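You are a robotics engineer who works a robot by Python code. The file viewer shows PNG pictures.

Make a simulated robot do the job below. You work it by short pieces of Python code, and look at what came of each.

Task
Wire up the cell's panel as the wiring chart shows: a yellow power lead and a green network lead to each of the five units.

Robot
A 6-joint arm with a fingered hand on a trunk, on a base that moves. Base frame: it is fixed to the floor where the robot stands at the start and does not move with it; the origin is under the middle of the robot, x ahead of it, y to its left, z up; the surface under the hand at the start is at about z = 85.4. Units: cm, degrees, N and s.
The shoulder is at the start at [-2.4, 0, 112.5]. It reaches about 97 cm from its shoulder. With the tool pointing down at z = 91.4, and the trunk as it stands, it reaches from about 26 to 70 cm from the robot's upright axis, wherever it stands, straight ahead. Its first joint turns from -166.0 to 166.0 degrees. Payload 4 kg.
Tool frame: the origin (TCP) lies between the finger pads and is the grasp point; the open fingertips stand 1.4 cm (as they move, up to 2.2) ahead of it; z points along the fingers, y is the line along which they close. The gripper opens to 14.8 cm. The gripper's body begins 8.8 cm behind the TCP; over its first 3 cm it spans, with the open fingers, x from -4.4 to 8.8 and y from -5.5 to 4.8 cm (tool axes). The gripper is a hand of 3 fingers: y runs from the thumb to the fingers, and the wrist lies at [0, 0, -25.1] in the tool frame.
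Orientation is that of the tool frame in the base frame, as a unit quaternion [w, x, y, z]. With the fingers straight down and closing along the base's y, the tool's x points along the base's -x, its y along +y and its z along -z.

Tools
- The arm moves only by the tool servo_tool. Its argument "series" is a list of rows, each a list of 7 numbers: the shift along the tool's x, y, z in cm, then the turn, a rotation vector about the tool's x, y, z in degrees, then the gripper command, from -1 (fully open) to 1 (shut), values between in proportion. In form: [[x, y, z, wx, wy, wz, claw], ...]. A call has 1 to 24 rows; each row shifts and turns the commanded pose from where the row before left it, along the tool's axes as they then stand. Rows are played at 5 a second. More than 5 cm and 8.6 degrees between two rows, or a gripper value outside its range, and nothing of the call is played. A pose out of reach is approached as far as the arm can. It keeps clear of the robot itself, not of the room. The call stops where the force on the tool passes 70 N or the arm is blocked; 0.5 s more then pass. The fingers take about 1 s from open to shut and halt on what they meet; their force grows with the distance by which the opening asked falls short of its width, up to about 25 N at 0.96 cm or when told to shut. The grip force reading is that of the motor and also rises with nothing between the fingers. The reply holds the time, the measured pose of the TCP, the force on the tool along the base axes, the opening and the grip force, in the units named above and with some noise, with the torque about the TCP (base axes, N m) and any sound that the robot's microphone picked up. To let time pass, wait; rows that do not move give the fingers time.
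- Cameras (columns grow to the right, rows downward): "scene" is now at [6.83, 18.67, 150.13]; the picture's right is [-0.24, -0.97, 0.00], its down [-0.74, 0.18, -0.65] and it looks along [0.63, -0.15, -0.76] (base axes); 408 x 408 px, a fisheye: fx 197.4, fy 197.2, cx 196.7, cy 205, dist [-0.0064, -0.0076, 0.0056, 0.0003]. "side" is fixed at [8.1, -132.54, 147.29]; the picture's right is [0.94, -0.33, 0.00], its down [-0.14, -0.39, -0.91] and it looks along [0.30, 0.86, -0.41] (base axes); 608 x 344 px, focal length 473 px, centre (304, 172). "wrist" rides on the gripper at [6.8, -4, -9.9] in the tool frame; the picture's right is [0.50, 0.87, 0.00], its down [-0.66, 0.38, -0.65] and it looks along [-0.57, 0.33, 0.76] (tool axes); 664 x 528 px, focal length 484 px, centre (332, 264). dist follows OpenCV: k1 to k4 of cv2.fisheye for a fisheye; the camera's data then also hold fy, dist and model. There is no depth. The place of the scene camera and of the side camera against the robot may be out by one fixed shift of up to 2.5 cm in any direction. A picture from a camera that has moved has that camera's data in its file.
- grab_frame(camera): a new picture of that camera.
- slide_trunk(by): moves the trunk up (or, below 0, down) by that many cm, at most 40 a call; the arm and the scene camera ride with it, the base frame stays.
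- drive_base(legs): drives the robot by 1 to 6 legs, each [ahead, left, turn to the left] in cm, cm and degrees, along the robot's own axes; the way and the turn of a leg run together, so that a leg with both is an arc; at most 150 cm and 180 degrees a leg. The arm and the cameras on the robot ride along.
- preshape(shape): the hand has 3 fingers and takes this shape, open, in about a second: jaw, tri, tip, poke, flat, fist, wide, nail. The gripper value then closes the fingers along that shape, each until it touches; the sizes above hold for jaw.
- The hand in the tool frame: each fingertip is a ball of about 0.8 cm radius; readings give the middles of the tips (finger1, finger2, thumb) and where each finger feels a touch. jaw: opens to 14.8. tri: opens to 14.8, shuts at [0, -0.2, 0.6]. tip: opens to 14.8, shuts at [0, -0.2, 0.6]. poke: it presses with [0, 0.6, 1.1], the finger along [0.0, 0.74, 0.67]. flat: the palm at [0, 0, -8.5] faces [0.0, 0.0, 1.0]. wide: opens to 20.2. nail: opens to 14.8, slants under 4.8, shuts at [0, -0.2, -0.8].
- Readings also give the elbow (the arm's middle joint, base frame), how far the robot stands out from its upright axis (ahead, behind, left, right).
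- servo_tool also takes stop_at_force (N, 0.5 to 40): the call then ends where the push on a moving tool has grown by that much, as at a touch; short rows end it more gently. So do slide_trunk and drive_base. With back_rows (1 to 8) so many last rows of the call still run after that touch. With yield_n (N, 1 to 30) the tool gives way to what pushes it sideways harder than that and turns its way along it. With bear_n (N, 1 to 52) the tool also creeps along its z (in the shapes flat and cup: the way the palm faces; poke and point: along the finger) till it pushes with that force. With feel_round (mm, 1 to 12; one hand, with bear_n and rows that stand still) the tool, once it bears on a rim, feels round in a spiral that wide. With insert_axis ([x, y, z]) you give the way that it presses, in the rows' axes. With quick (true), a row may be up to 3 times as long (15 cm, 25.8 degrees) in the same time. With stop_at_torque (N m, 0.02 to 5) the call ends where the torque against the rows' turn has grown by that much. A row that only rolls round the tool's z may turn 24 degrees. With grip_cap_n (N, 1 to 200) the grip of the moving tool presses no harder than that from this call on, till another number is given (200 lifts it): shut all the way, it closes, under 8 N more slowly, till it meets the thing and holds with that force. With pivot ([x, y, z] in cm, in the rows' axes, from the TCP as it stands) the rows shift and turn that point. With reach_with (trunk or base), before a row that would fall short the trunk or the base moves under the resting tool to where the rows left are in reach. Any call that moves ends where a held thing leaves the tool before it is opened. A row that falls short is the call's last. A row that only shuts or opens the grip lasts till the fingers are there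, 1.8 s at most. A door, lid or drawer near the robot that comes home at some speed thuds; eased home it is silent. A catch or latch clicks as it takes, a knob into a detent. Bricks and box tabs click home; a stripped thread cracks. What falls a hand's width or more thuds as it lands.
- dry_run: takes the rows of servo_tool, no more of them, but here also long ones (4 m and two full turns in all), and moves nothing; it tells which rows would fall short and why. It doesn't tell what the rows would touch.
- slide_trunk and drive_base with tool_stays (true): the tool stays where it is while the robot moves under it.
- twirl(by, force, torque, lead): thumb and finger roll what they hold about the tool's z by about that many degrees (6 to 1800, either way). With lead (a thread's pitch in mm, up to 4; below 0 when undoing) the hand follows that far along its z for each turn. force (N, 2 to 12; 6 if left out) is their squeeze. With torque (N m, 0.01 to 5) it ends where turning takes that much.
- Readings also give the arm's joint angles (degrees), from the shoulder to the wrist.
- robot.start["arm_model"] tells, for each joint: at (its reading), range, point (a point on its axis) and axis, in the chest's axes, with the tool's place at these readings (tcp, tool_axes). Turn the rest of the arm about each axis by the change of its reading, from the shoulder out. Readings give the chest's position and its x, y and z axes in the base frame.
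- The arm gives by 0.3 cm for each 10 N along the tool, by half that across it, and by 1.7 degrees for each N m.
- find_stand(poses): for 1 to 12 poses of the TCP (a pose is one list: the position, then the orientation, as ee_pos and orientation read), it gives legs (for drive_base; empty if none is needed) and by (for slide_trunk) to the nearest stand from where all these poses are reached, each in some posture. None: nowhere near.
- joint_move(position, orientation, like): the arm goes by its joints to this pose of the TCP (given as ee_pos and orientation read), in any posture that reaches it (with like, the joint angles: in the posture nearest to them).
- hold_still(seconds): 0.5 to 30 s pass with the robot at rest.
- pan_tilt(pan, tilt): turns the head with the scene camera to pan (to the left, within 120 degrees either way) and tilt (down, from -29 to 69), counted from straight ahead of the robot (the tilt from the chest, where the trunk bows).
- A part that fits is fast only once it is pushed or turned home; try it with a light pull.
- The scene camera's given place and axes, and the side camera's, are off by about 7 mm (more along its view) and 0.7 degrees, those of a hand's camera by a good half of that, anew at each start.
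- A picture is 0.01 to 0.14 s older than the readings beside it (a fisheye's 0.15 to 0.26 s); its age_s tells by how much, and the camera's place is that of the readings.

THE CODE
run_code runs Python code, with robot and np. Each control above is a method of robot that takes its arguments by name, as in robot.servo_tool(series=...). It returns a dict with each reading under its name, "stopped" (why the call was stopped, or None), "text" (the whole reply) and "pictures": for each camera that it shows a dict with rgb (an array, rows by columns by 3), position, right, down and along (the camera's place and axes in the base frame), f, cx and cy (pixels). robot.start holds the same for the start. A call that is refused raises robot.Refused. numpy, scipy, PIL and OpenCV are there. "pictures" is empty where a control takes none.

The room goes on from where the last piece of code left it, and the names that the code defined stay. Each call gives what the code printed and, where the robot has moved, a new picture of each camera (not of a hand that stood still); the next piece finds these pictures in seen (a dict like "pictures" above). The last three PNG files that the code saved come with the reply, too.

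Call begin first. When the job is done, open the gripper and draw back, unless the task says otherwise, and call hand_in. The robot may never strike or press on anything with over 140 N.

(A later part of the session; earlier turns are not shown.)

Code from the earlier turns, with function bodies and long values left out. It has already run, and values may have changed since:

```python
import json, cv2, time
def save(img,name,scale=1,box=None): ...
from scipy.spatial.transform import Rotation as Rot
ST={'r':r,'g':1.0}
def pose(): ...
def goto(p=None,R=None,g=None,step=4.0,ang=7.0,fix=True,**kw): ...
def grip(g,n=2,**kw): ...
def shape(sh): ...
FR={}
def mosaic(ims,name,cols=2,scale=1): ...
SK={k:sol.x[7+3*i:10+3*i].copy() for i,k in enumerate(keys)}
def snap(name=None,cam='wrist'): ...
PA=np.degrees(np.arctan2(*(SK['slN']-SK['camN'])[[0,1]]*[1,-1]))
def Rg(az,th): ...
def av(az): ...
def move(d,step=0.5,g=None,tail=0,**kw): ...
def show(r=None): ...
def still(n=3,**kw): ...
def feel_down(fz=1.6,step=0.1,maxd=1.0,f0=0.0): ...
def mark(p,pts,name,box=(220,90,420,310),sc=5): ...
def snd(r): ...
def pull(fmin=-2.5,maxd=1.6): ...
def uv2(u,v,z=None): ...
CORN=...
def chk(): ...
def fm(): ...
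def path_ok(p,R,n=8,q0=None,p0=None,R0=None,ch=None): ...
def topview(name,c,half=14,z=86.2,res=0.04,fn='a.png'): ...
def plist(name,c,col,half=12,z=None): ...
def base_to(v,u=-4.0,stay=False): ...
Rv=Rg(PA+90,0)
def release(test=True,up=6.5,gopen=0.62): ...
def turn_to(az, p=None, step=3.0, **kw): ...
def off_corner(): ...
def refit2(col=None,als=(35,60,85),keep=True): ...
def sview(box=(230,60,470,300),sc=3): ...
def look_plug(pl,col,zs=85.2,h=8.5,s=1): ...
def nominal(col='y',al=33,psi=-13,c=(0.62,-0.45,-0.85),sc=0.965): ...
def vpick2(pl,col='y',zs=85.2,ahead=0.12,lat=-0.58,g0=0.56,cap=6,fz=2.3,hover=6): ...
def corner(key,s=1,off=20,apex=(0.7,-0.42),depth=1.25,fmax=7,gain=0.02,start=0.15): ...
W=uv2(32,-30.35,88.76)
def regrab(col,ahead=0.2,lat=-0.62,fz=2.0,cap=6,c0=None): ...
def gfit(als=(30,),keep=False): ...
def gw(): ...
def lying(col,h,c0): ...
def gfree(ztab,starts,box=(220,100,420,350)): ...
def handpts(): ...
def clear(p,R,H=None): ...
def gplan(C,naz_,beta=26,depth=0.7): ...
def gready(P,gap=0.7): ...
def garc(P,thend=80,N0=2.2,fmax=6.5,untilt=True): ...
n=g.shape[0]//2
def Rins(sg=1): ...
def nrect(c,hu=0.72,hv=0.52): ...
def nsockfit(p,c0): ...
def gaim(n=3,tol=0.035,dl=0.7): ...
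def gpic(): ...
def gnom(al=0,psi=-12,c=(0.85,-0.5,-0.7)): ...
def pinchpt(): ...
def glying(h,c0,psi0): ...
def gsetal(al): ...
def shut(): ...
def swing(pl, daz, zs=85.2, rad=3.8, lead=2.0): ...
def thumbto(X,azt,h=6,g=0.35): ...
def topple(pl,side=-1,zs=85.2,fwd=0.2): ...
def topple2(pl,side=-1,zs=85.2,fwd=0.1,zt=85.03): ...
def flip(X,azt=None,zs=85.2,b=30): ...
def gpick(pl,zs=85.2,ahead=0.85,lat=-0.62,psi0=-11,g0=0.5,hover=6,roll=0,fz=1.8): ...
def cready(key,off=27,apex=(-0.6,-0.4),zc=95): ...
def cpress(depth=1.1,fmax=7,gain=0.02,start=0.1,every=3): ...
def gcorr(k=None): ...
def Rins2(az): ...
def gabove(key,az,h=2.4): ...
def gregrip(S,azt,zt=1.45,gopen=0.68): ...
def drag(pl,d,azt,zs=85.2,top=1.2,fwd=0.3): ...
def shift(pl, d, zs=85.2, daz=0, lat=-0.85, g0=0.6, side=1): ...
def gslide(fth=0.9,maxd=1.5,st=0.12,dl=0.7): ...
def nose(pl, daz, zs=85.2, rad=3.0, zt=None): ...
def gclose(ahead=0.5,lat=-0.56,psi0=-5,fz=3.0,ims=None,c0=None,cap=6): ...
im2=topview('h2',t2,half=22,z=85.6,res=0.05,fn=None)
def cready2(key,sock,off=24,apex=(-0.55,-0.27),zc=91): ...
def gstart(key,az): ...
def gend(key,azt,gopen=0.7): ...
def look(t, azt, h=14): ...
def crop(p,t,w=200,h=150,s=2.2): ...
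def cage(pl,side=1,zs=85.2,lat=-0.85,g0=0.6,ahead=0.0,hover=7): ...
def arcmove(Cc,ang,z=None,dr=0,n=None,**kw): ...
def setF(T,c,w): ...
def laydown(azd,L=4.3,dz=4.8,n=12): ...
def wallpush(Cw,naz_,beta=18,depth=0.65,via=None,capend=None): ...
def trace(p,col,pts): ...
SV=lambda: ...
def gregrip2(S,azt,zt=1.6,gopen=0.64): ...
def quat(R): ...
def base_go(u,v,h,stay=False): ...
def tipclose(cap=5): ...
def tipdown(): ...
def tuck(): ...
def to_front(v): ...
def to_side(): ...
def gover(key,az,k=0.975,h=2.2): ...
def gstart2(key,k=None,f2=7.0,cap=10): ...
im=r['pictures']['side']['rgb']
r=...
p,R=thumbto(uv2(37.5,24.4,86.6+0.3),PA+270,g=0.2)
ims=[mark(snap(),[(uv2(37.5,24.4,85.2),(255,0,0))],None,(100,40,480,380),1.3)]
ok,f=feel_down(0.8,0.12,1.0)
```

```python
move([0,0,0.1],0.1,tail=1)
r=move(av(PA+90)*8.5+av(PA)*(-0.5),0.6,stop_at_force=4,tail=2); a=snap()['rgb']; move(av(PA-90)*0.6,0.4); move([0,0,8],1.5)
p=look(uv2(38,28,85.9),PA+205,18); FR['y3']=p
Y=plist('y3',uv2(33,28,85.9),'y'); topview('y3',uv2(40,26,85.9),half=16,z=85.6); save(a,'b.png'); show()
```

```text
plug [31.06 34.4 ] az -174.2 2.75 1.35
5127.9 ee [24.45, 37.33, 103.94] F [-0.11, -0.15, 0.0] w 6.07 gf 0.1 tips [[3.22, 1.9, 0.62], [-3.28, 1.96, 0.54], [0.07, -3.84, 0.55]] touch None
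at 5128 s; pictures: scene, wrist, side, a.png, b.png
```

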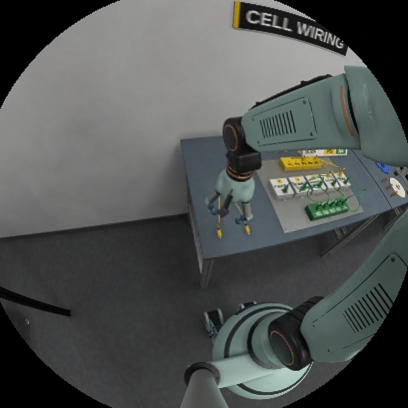

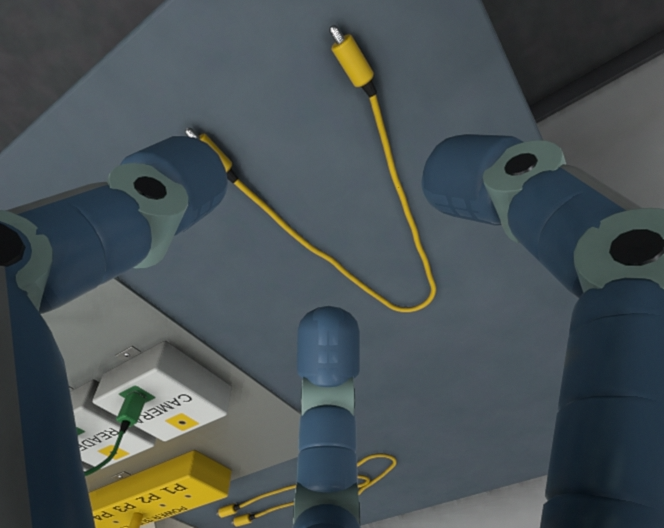

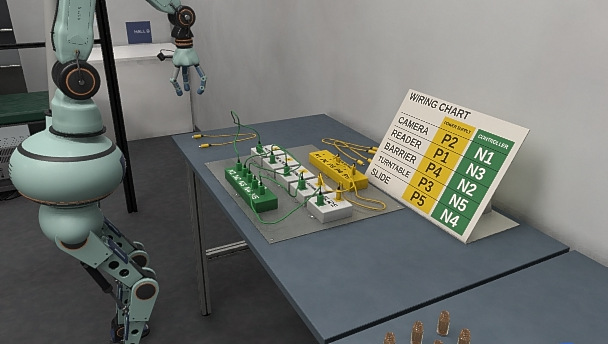

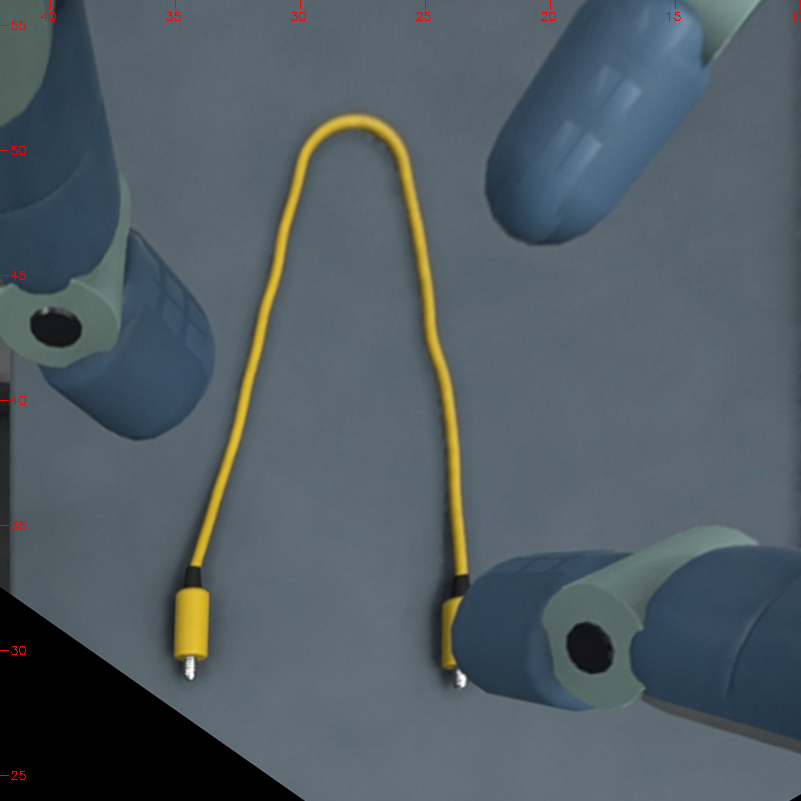

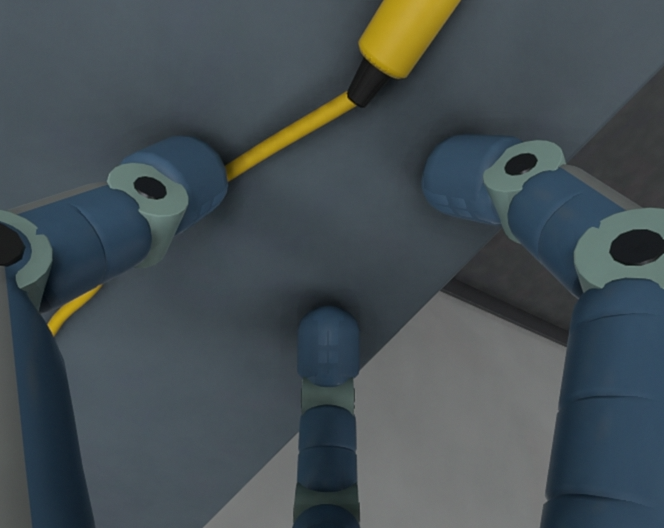

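```python
B=Y[0]
ims=cage(B,1); ims.append(tipclose()); mosaic(ims,'a.png',3); show()
```

```text
5136.4 ee [26.24, 38.92, 88.66] F [-1.0, 0.8, 0.4] w 2.81 gf 0.1 tips [[1.97, 1.12, 0.63], [-1.91, 1.03, 0.64], [0.05, -2.22, 0.66]] touch None
touch True -0.020000000000010232 [[1.83, 1.2, 1.48], [-1.87, 0.97, 1.47], [0.0, -2.29, 1.39]]
STOPPED: stopped in row 2: the held thing left the tool; the commanded pose is now the measured one
5146.5 ee [26.2, 39.08, 86.78] F [-0.21, 0.28, 1.01] w 1.48 gf 3.7 tips [[1.19, 0.82, 0.63], [-1.05, 0.71, 0.55], [-0.04, -1.49, 0.65]] touch [[1.06, 0.33, 0.8], [-1.08, 0.07, 0.7], [0.01, -0.94, 0.81]]
5147.6 ee [26.23, 38.97, 87.28] F [0.25, 0.32, 0.07] w 1.5 gf 3.8 tips [[1.22, 0.82, 0.47], [-1.14, 0.73, 0.5], [-0.04, -1.49, 0.65]] touch [[1.03, 0.2, 0.82], [-1.13, 0.06, 0.78], [0.0, -1.03, 0.74]]
at 5148 s; pictures: scene, wrist, side, a.png
```

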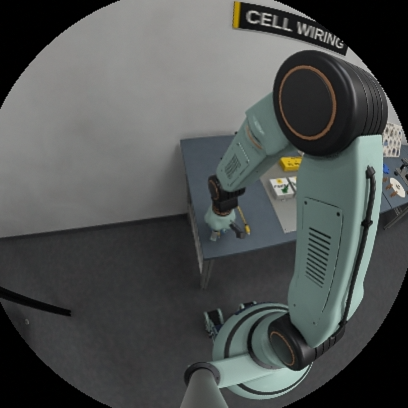

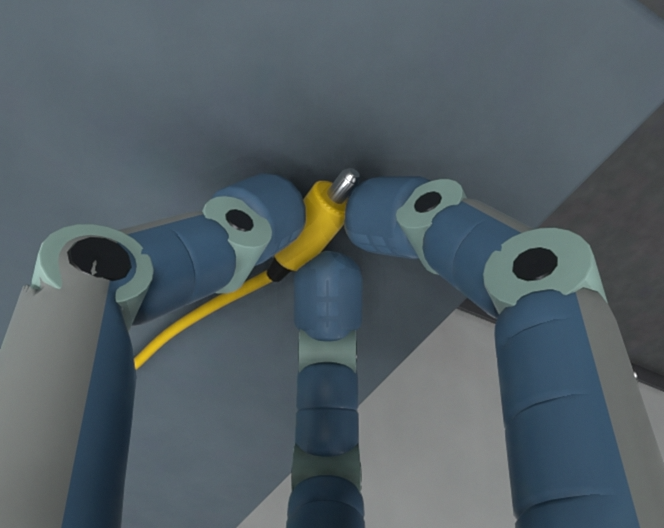

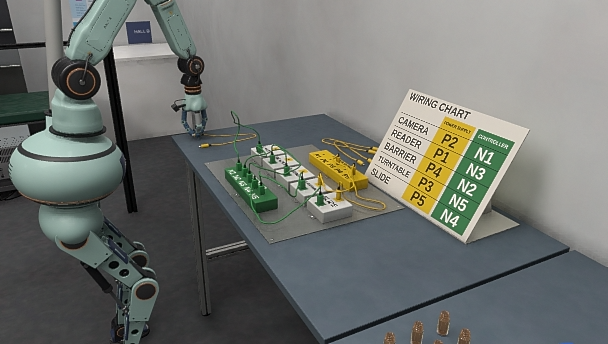

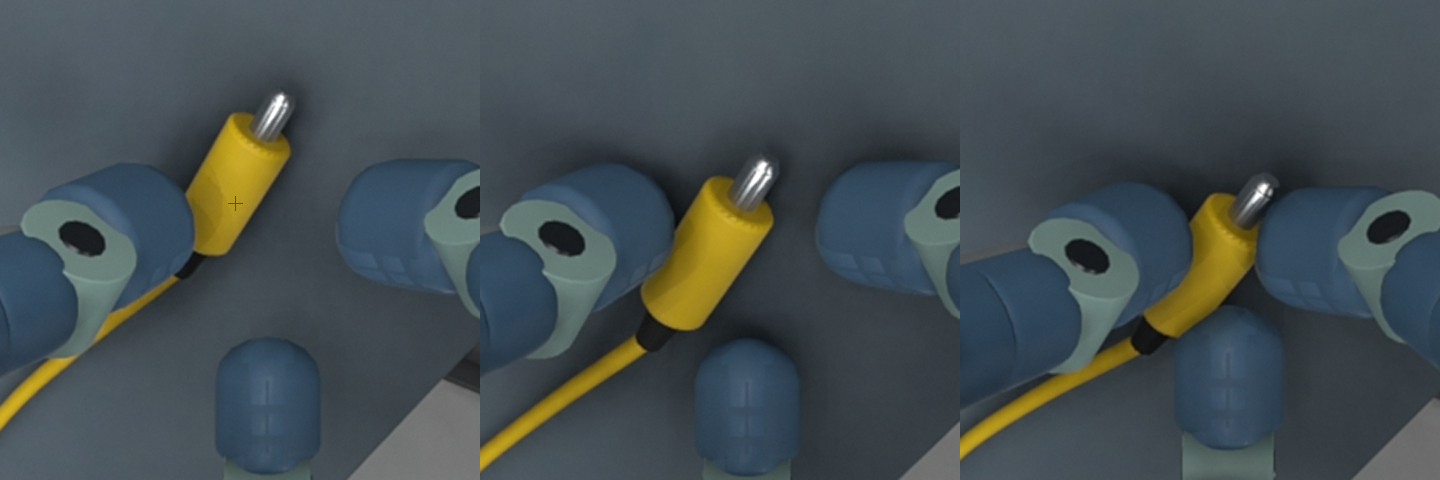

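```python
for u,v,a in [(38,37,250),(46,37,222),(53,35,198),(58,31,180)]:
    r=goto(uv2(u,v,87.3),Rg(PA+a,0),step=1.5,stop_at_force=3); chk()
    if r['stopped']: break
tipdown()
p=look(uv2(47,22,85.9),PA+235,24); FR['y3']=p
Y=plist('y3',uv2(45,24,85.9),'y',half=20); topview('y3',uv2(46,22,85.9),half=19,z=85.6,res=0.05); show()
```

```text
goto err 0.30278150675339693 0.2640911669611221
  plug [57.38 30.59] az 90.5 2.83 1.82
5171.2 ee [29.49, 27.27, 109.85] F [0.24, 0.08, 0.29] w 3.42 gf 0.0 tips [[2.14, 1.26, 0.61], [-2.21, 1.29, 0.62], [-0.06, -2.48, 0.56]] touch None
at 5171 s; pictures: scene, wrist, side, a.png
```

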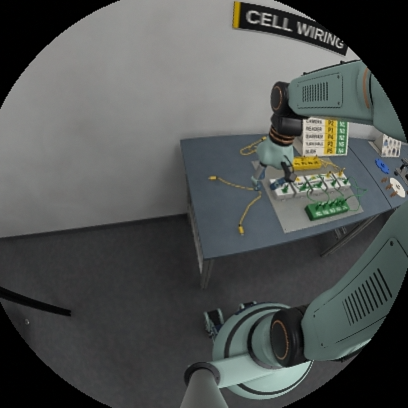

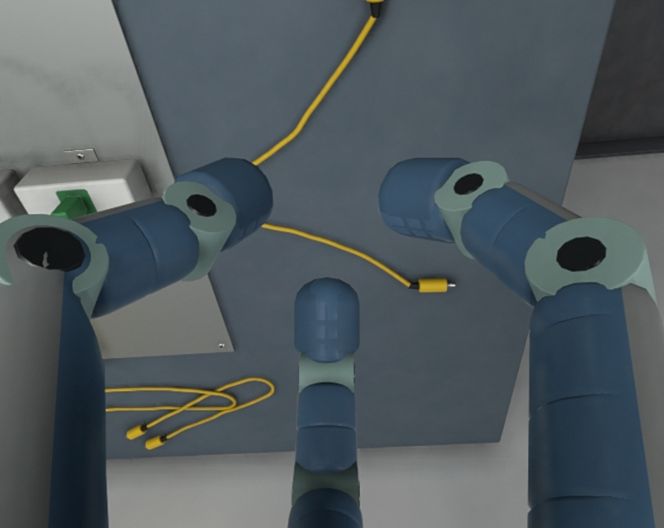

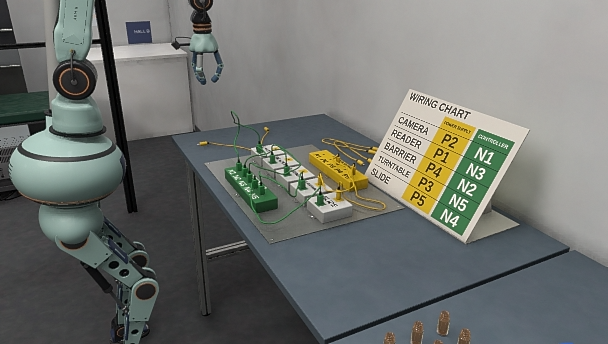

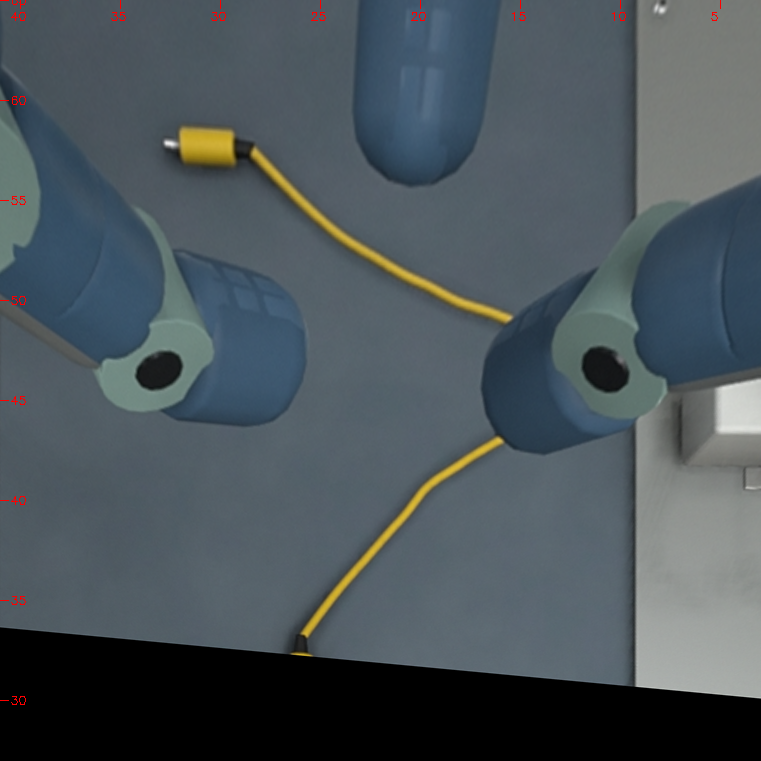

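```python
A=dict(c=uv2(31,26,85.87),az=PA+180)
q=look_plug(A,'y',85.2)
vpick2(q,'y',85.2,ahead=0.17,lat=-0.58,g0=0.56)
```

```text
plug [30.93 25.91] az -172.4 2.78 1.34 moved [-0.06 -0.1 ]
touch at 84.97 [None, [-1.91, 0.83, -0.12], [0.04, -2.29, -0.11]]
lying c [ 0.31 -0.47 -0.44] psi 2.0 k 0.966 rms 0.19
lying c [ 0.13 -0.6  -0.44] psi -0.4 k 0.966 rms 0.18
5194.2 ee [27.3, 30.6, 84.93] F [0.19, -0.08, 2.36] w 1.8 gf 4.4 tips [[1.25, 0.67, -0.98], [-1.31, 0.77, -0.88], [0.02, -1.66, -0.83]] touch [[1.07, 0.13, -0.92], [-0.99, 0.33, -0.78], [-0.02, -1.22, -0.57]]
5196.1 ee [27.23, 30.51, 85.76] F [0.24, -0.21, -0.16] w 1.67 gf 4.6 tips [[1.22, 0.63, -0.91], [-1.31, 0.77, -0.88], [0.02, -1.66, -0.83]] touch [[1.11, 0.13, -0.79], [-1.07, 0.3, -0.82], [-0.02, -1.09, -0.7]]
lying c [ 0.28 -0.51 -0.74] psi -4.3 k 0.972 rms 0.27
at 5196 s; pictures: scene, wrist, side, pick.png
```

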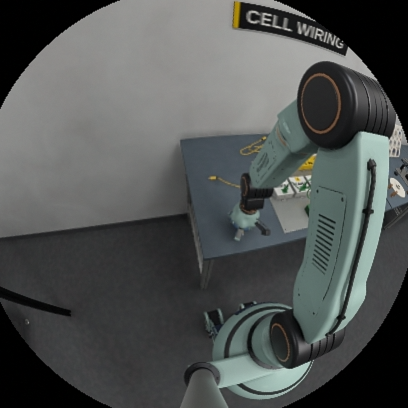

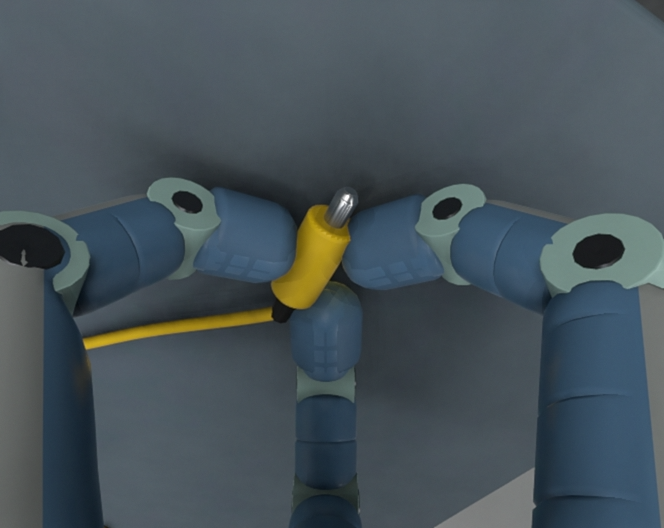

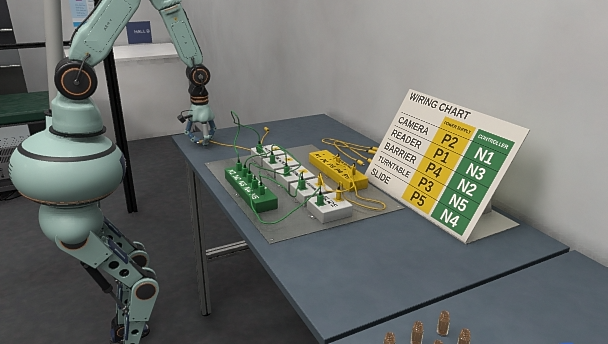

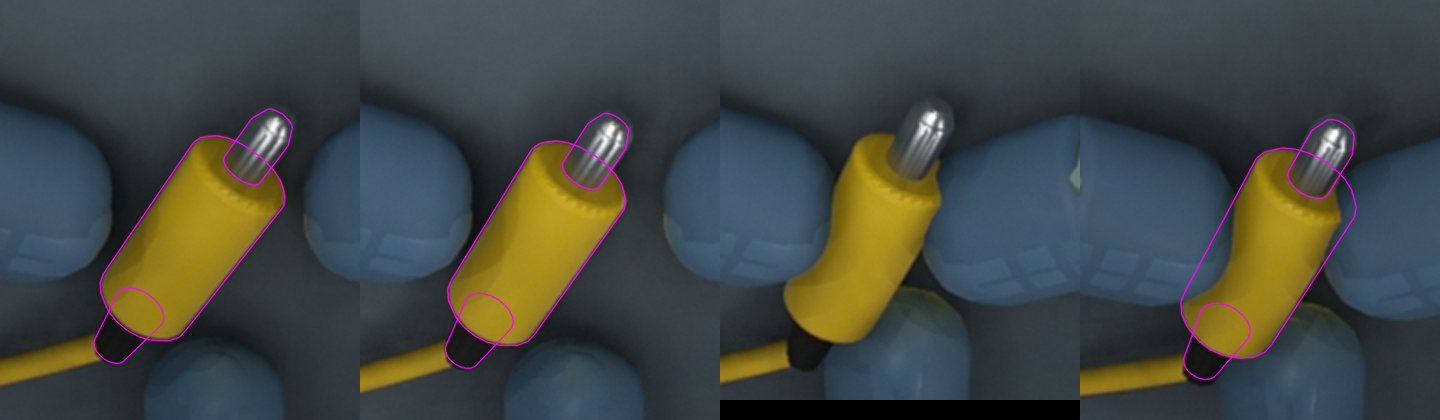

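```python
move([0,0,7],1.0); chk()
turn_to(PA+200,uv2(44,17,94),step=2); chk()
base_to(10,stay=True); chk()
print(CORN['LR'])
ims=corner('LR',s=1,apex=(0.8,-0.42),depth=1.1); mosaic(ims,'a.png',2)
```

```text
base None [-4.11 10.04] 7.9 [41.41, 22.74, 94.05]
(array([49.44, 13.54, 88.76]), np.float64(-127.3586618888365))
0.09:[-0.2  0.   0.2] 0.05:[-0.  -0.3 -1. ] -0.03:[ 0.2 -0.4 -2.1] -0.12:[ 1.2 -0.6 -5.7] -0.15:[ 0.3 -0.4 -6.7] -0.16:[ 0.5 -0.8 -8. ]
[-0.72 -0.44 -0.16]
5216.9 ee [50.07, 14.1, 88.6] F [-0.62, 0.76, 7.99] w 1.49 gf 6.4 tips [[0.99, 0.7, -0.95], [-0.99, 0.75, -0.97], [-0.02, -1.6, -0.92]] touch [[0.81, 0.0, -0.69], [-0.68, 0.38, -0.88], [0.07, -1.14, -0.75]]
at 5217 s; pictures: scene, wrist, side, a.png
```

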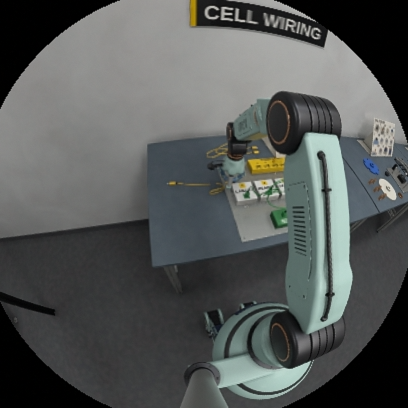

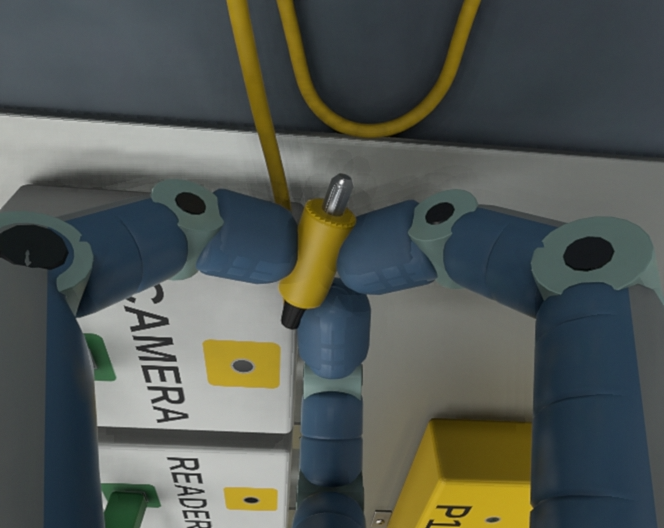

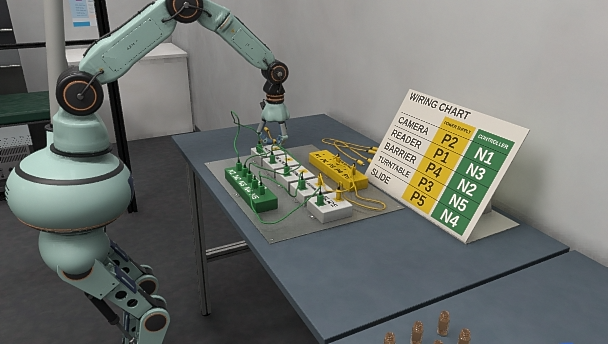

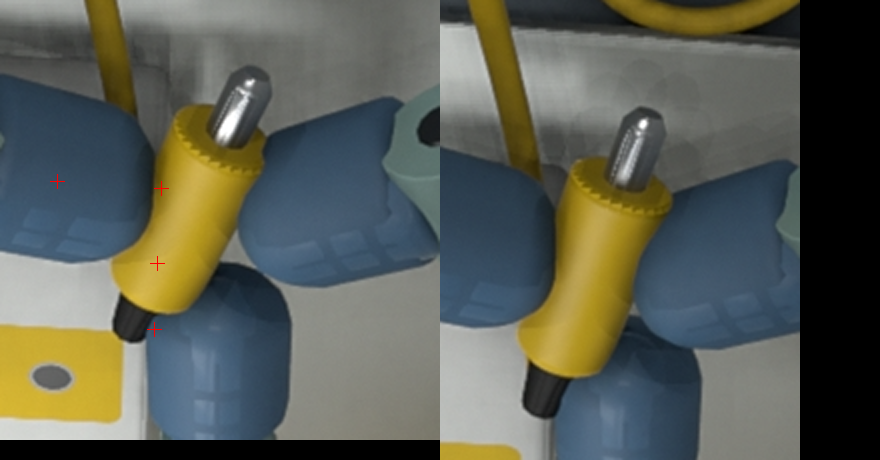

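```python
move([0,0,1.0],0.4); move([0,0,5],1.0,tail=2); chk()
save(sview((170,100,330,200),6),'a.png'); s=snap(None,'scene'); save(cv2.resize(s['rgb'][130:240,140:290],None,fx=6,fy=6,interpolation=cv2.INTER_CUBIC),'b.png'); show()
```

```text
5219.3 ee [50.23, 14.1, 94.3] F [-0.23, 0.21, 0.34] w 1.34 gf 3.8 tips [[0.98, 0.7, -0.97], [-1.07, 0.88, -0.89], [0.04, -1.72, -0.8]] touch [[0.83, -0.01, -0.7], [-0.64, 0.24, -0.81], [0.12, -1.09, -0.7]]
at 5219 s; pictures: scene, wrist, side, a.png, b.png
```

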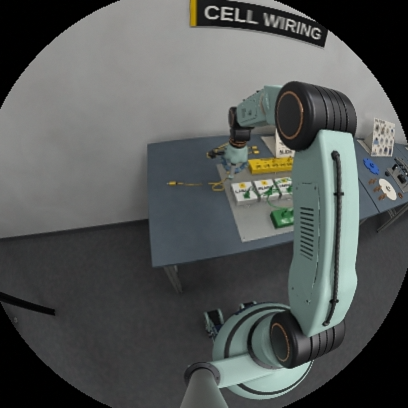

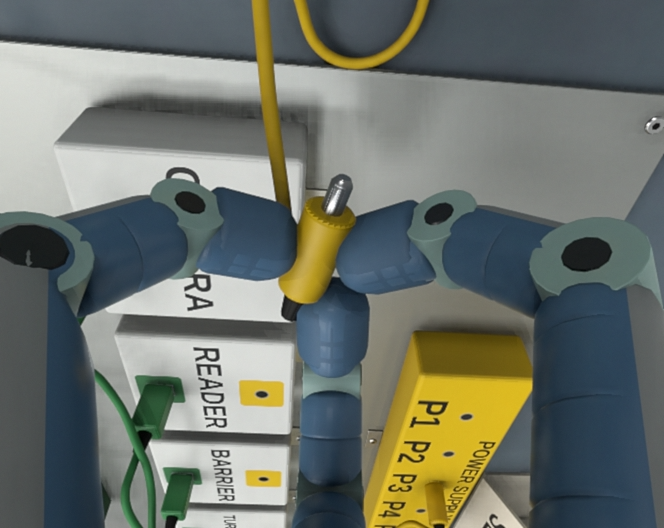

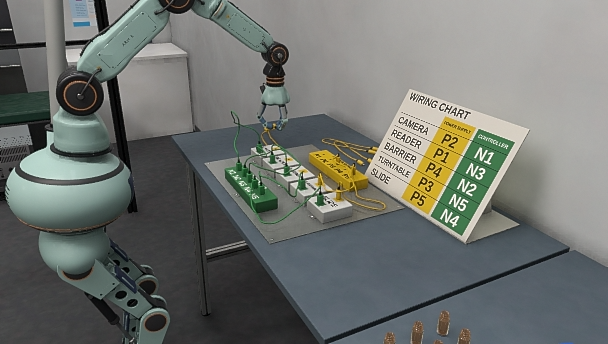

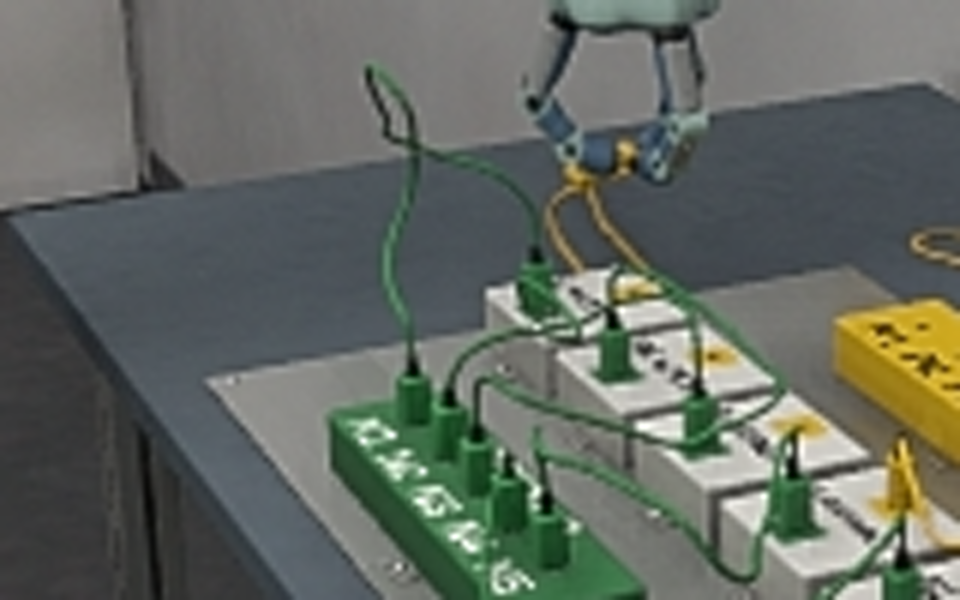

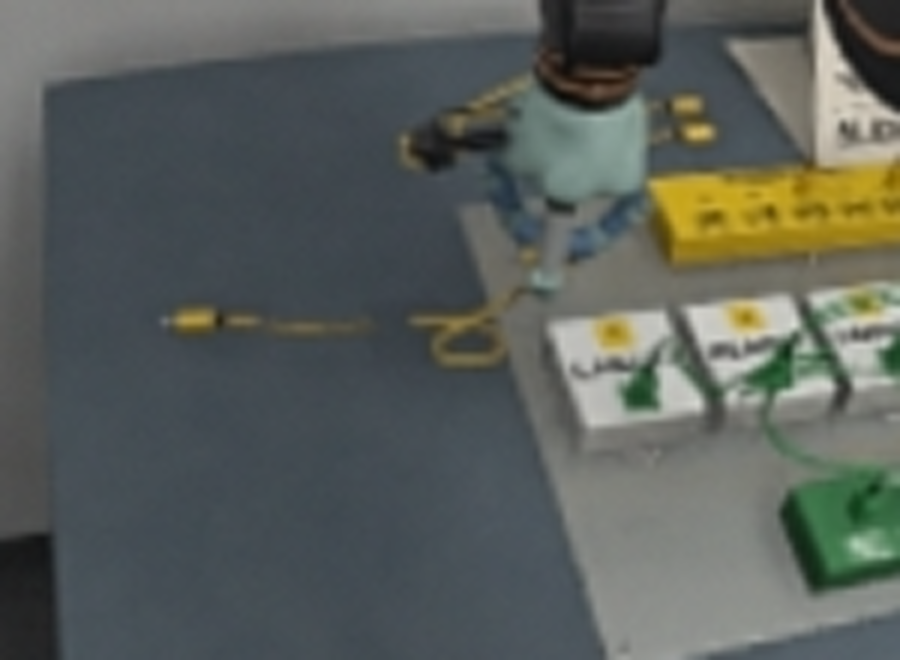

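```python
base_to(22,stay=True); chk()
turn_to(PA+200,uv2(44,17,93),step=2); chk()
turn_to(PA+240,uv2(30,27,89),step=2); chk()
goto(uv2(30,27,86.0),step=0.8,stop_at_force=3); ok,f=feel_down(0.9,0.15,1.3); print(ok,pose()[0][2]); move([0,0,0.12],0.12); grip(0.75,2); grip(0.5,3); move([0,0,8],1.0,tail=2)
p=look(uv2(45,22,85.9),PA+200,27); FR['y3']=p
Y=plist('y3',uv2(45,24,85.9),'y',half=20); topview('y3',uv2(45,22,85.9),half=19,z=85.6,res=0.05); show()
```

```text
base None [-3.8  22.46] 7.4 [50.18, 13.96, 94.19]
True 84.99
  plug [29.77 26.74] az 173.4 2.7 1.39
5243.6 ee [27.78, 36.29, 113.09] F [0.0, 0.19, -0.01] w 3.65 gf 0.0 tips [[2.28, 1.29, -0.74], [-2.27, 1.23, -0.74], [-0.03, -2.62, -0.83]] touch None
at 5244 s; pictures: scene, wrist, side, a.png
```

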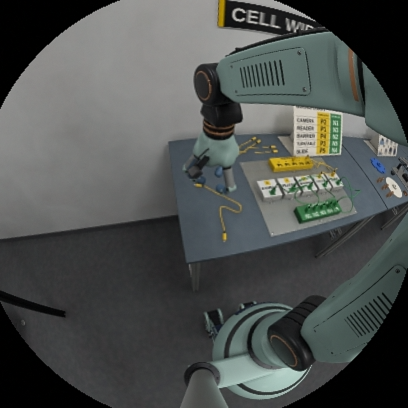

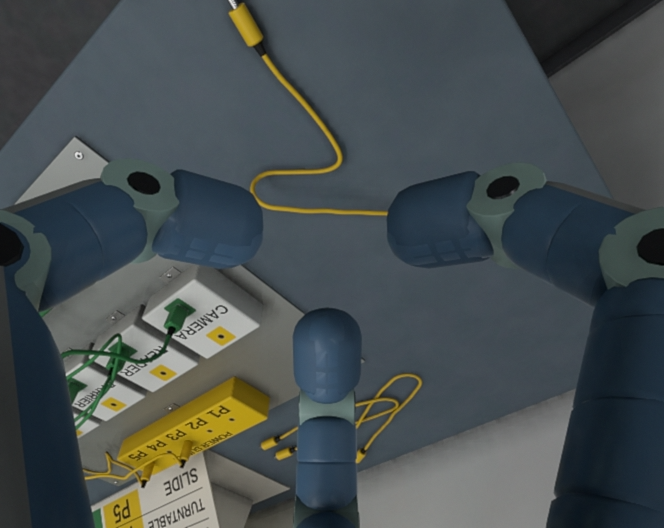

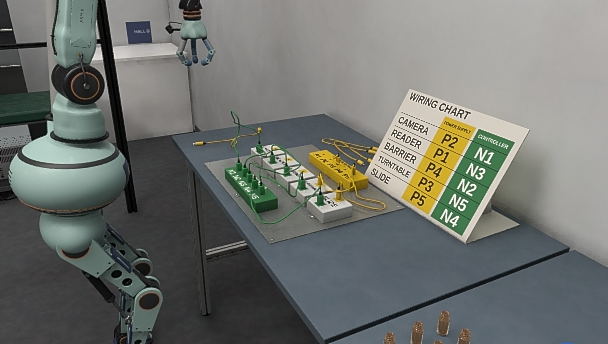

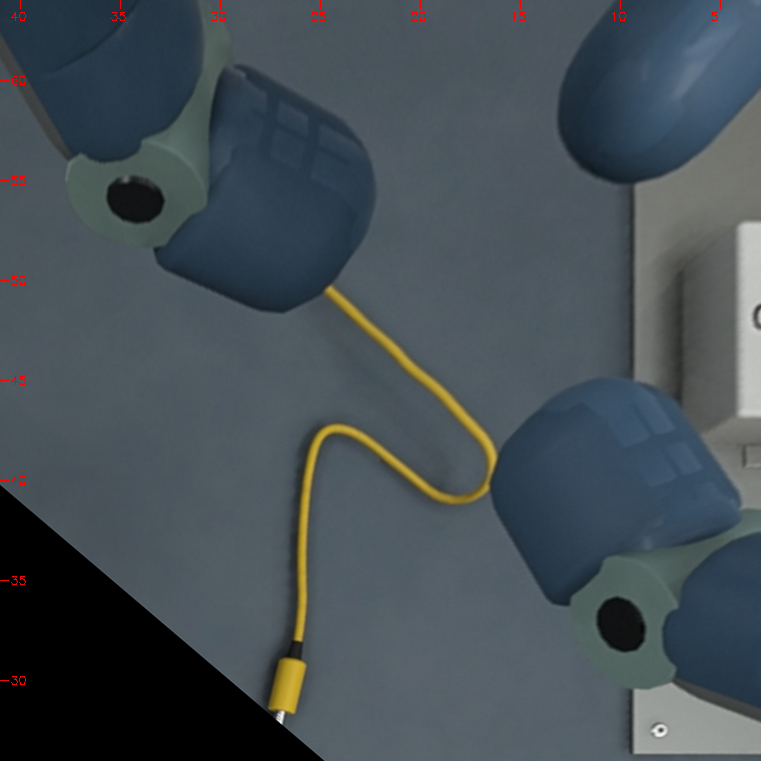

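```python
p=look(uv2(56,30,85.9),PA+180,12); FR['y3']=p
Y=plist('y3',uv2(56,30,85.9),'y',half=8); topview('y3',uv2(52,27,85.9),half=12,z=85.6,res=0.04); show()
```

```text
plug [54.81 31.28] az 82.6 2.8 1.4
5246.4 ee [47.41, 42.25, 97.71] F [-0.03, 0.11, -0.02] w 3.65 gf 0.1 tips [[2.28, 1.29, -0.74], [-2.27, 1.23, -0.74], [-0.03, -2.62, -0.83]] touch None
at 5246 s; pictures: scene, wrist, side, a.png
```

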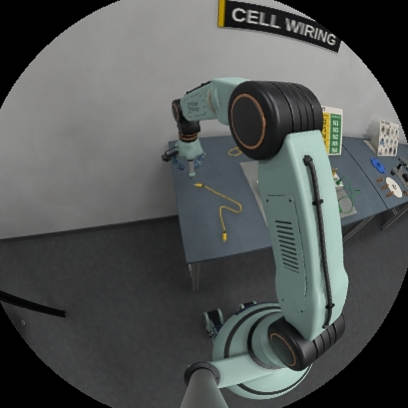

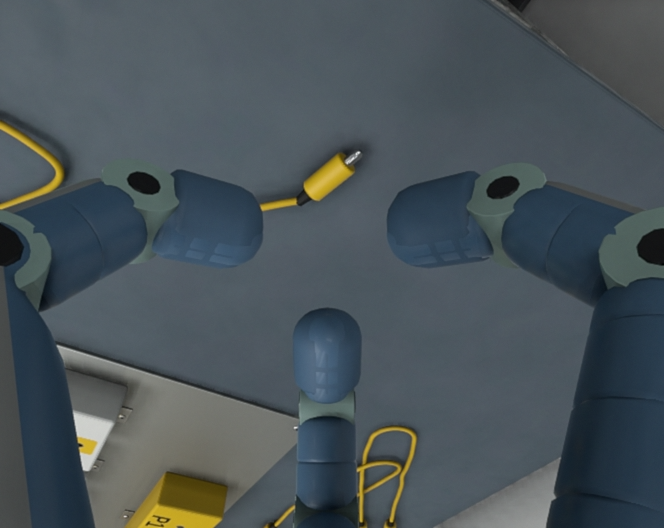

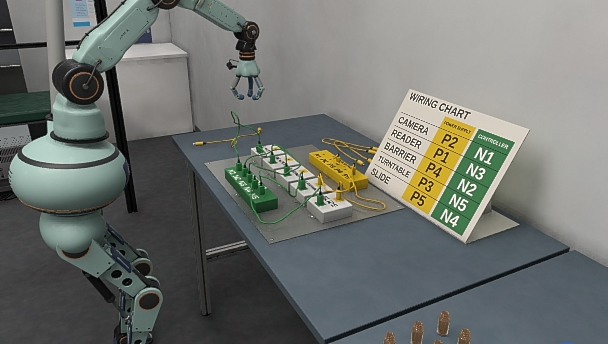

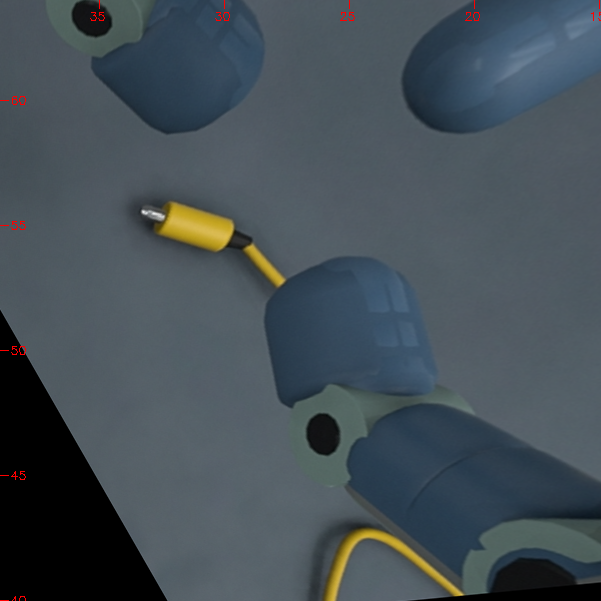

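```python
q=look_plug(Y[0],'y',85.2)
vpick2(q,'y',85.2,ahead=0.15,lat=-0.58,g0=0.56)
move([0,0,5],1.0); chk()
goto(uv2(57,16,92),Rg(PA+155,0),step=1.5); chk()
base_to(10,stay=True); chk()
goto(uv2(52,8.5,92),Rg(PA+155,0),step=1.0); chk()
s=snap(None,'scene'); save(cv2.resize(s['rgb'][130:260,140:290],None,fx=6,fy=6,interpolation=cv2.INTER_CUBIC),'b.png')
```

```text
plug [54.84 31.2 ] az 82.1 2.81 1.33 moved [ 0.04 -0.07]
goto err 0.3308864913136143 0.14731616458647076
touch at 85.03 [[1.57, 0.86, 0.03], None, [-0.02, -2.3, 0.01]]
lying c [ 0.1  -0.53 -0.44] psi 2.0 k 0.975 rms 0.20
5266.9 ee [50.97, 38.2, 84.88] F [-0.2, -0.12, 1.93] w 1.74 gf 3.8 tips [[1.17, 0.77, -0.87], [-1.29, 0.74, -0.84], [0.03, -1.68, -0.94]] touch [[1.1, 0.07, -0.75], [-0.99, 0.36, -0.74], [0.11, -1.19, -0.86]]
5269.0 ee [50.85, 38.04, 85.77] F [0.13, -0.24, -0.07] w 1.69 gf 4.2 tips [[1.15, 0.68, -0.93], [-1.28, 0.7, -0.91], [0.03, -1.68, -0.94]] touch [[1.2, 0.09, -0.83], [-0.92, 0.22, -0.89], [0.11, -1.1, -0.94]]
lying c [ 0.33 -0.49 -0.74] psi -5.1 k 0.979 rms 0.25
base None [-3.8   9.38] 7.8 [54.55, 23.29, 91.99]
goto err 0.30621980278676314 0.34322968526698955
at 5279 s; pictures: scene, wrist, side, pick.png, b.png
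```

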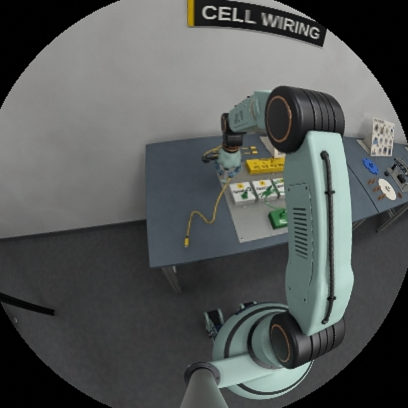

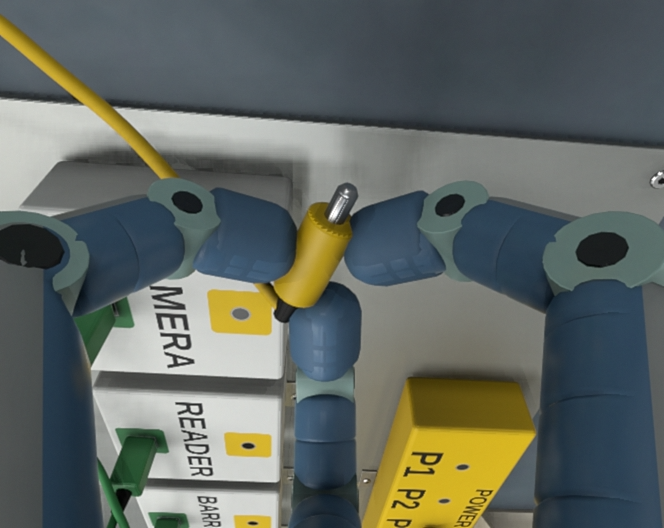

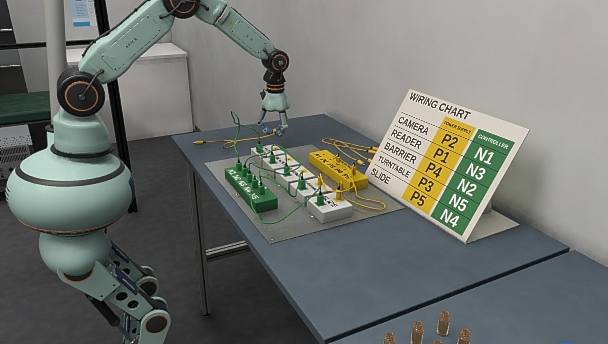

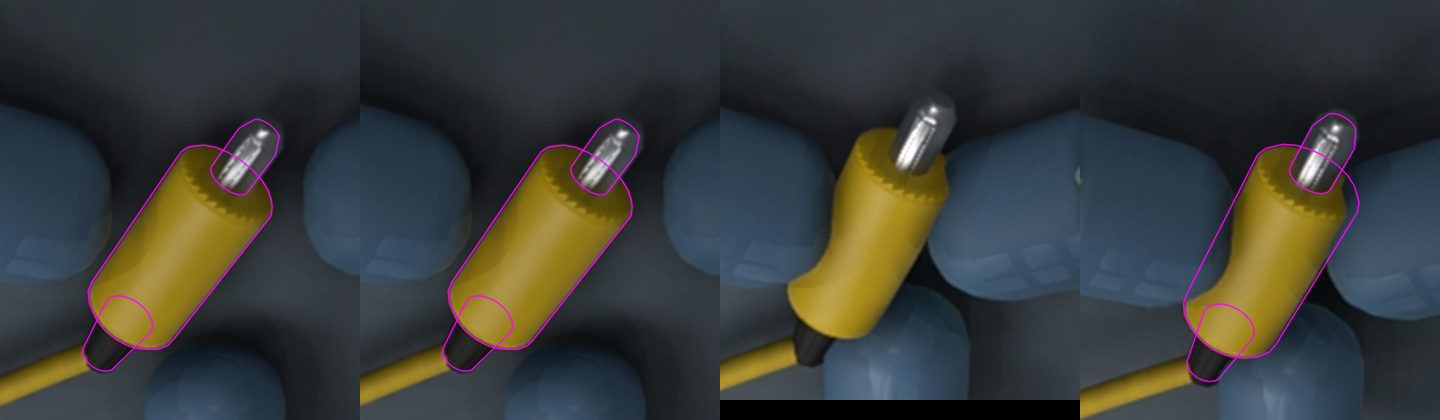

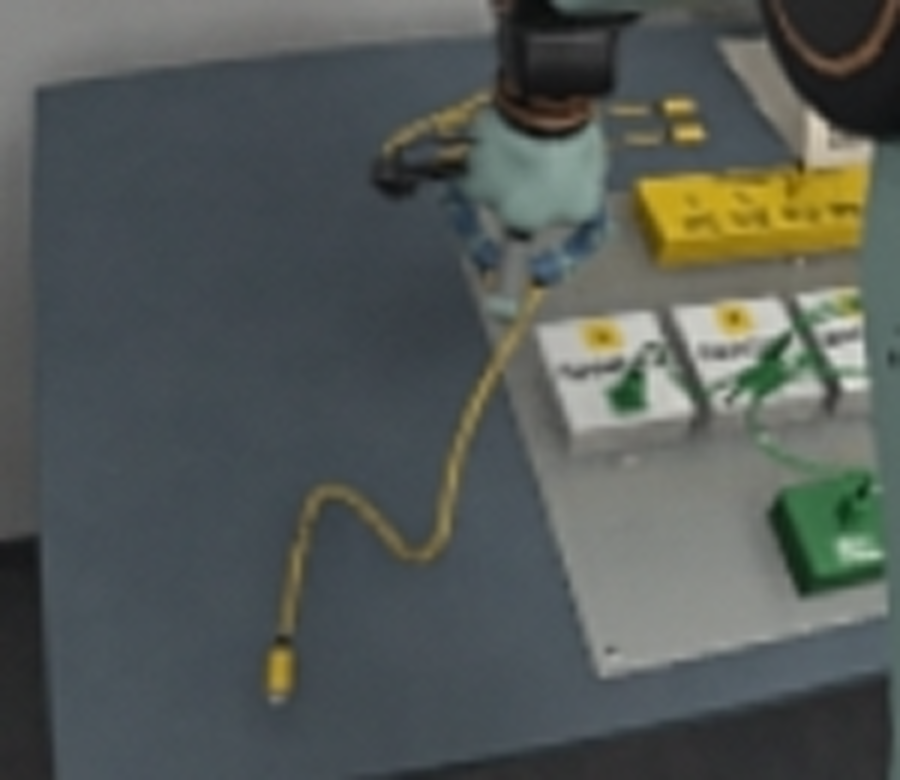

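```python
ims=corner('LR',s=1,off=17,apex=(0.8,-0.42),depth=1.1); mosaic(ims,'a.png',2)
```

```text
0.00:[0.2 0.1 0.1] -0.13:[-0.1  0.4 -0.4] -0.20:[ 0.2  0.4 -2.6] -0.23:[ 0.4  0.2 -3.4] -0.22:[ 0.4  0.1 -4.2] -0.37:[ 1.  -0.2 -5.5] -0.54:[ 0.9 -1.  -2.4] -0.74:[ 0.5 -1.3 -2.4] -1.03:[ 0.4 -0.1 -0.8] -1.06:[ 0.1 -0.4 -0.8] -1.28:[ 0.7 -0.  -0.7]
[-0.82 -0.5  -1.28]
5293.8 ee [50.19, 14.14, 87.48] F [0.2, 0.64, 0.71] w 1.17 gf 5.8 tips [[0.86, 0.65, -1.0], [-0.64, 0.56, -1.07], [0.01, -1.42, -0.93]] touch [[0.7, 0.09, -0.82], [-0.51, -0.01, -1.41], [0.06, -1.17, -0.89]]
at 5294 s; pictures: scene, wrist, side, a.png
```

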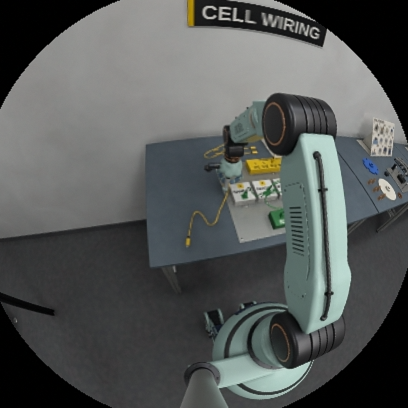

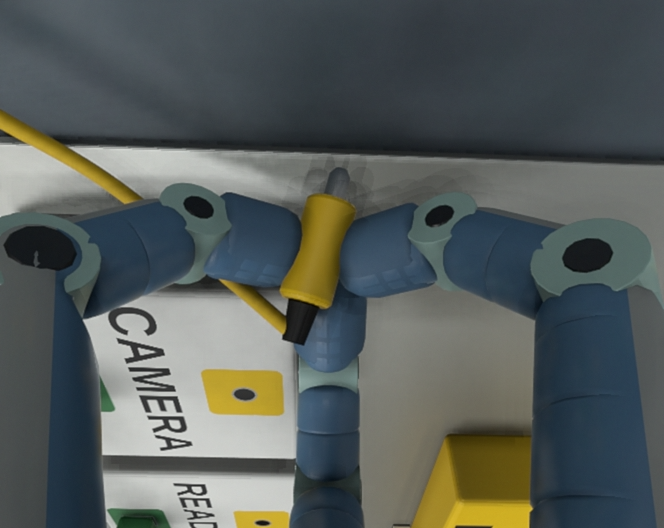

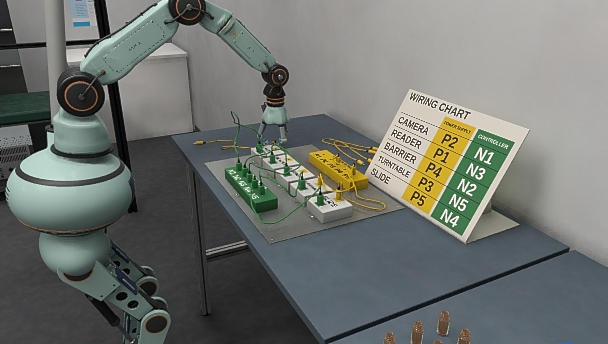

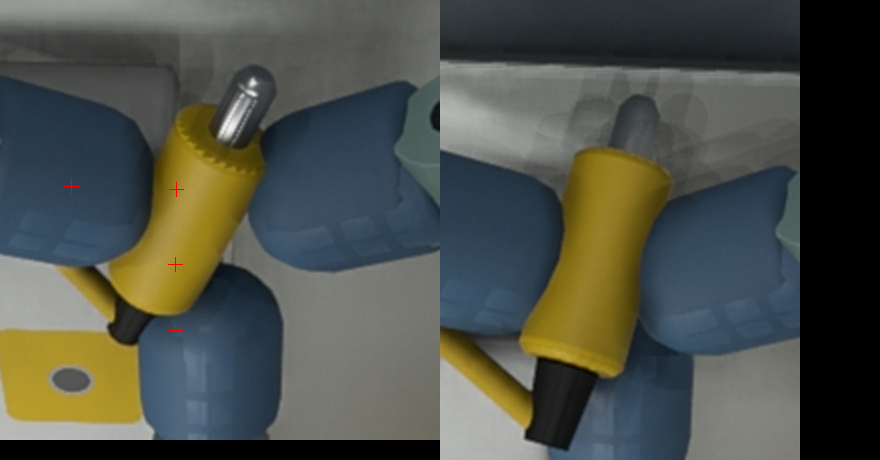

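```python
off_corner(); im=nominal(psi=-9,al=31); grip(0.87,3,grip_cap_n=6); chk()
im2=refit2(als=(35,))
mosaic([im,im2],'a.png',2)
W=uv2(57.5,-7.5,88.76); n=av(PA)
Rv=Rg(PA-27+90,0); R=Rot.from_rotvec(np.cross([0,0,1.],n)*np.radians(26)).as_matrix()@Rv
print(path_ok(W-n*1.5+[0,0,1.5],R,n=14)); show()
```

```text
5297.6 ee [50.29, 14.72, 92.13] F [-0.04, 0.16, -0.13] w 0.92 gf 0.0 tips [[1.16, 0.62, -0.65], [-1.14, 0.63, -0.82], [0.01, -1.44, -0.67]] touch [[0.88, 0.13, -0.73], None, [0.07, -0.96, -0.71]]
Traceback (most recent call last):
  File "code404", line 1, in <module>
    off_corner(); im=nominal(psi=-9,al=31); grip(0.87,3,grip_cap_n=6); chk()
                                                                       ~~~^^
  File "code59", line 6, in chk
    if not held(): show(); raise Lost('plug not held')
                           ^^^^^^^^^^^^^^^^^^^^^^^^^^^
Lost: plug not held
at 5298 s; pictures: scene, wrist, side
```

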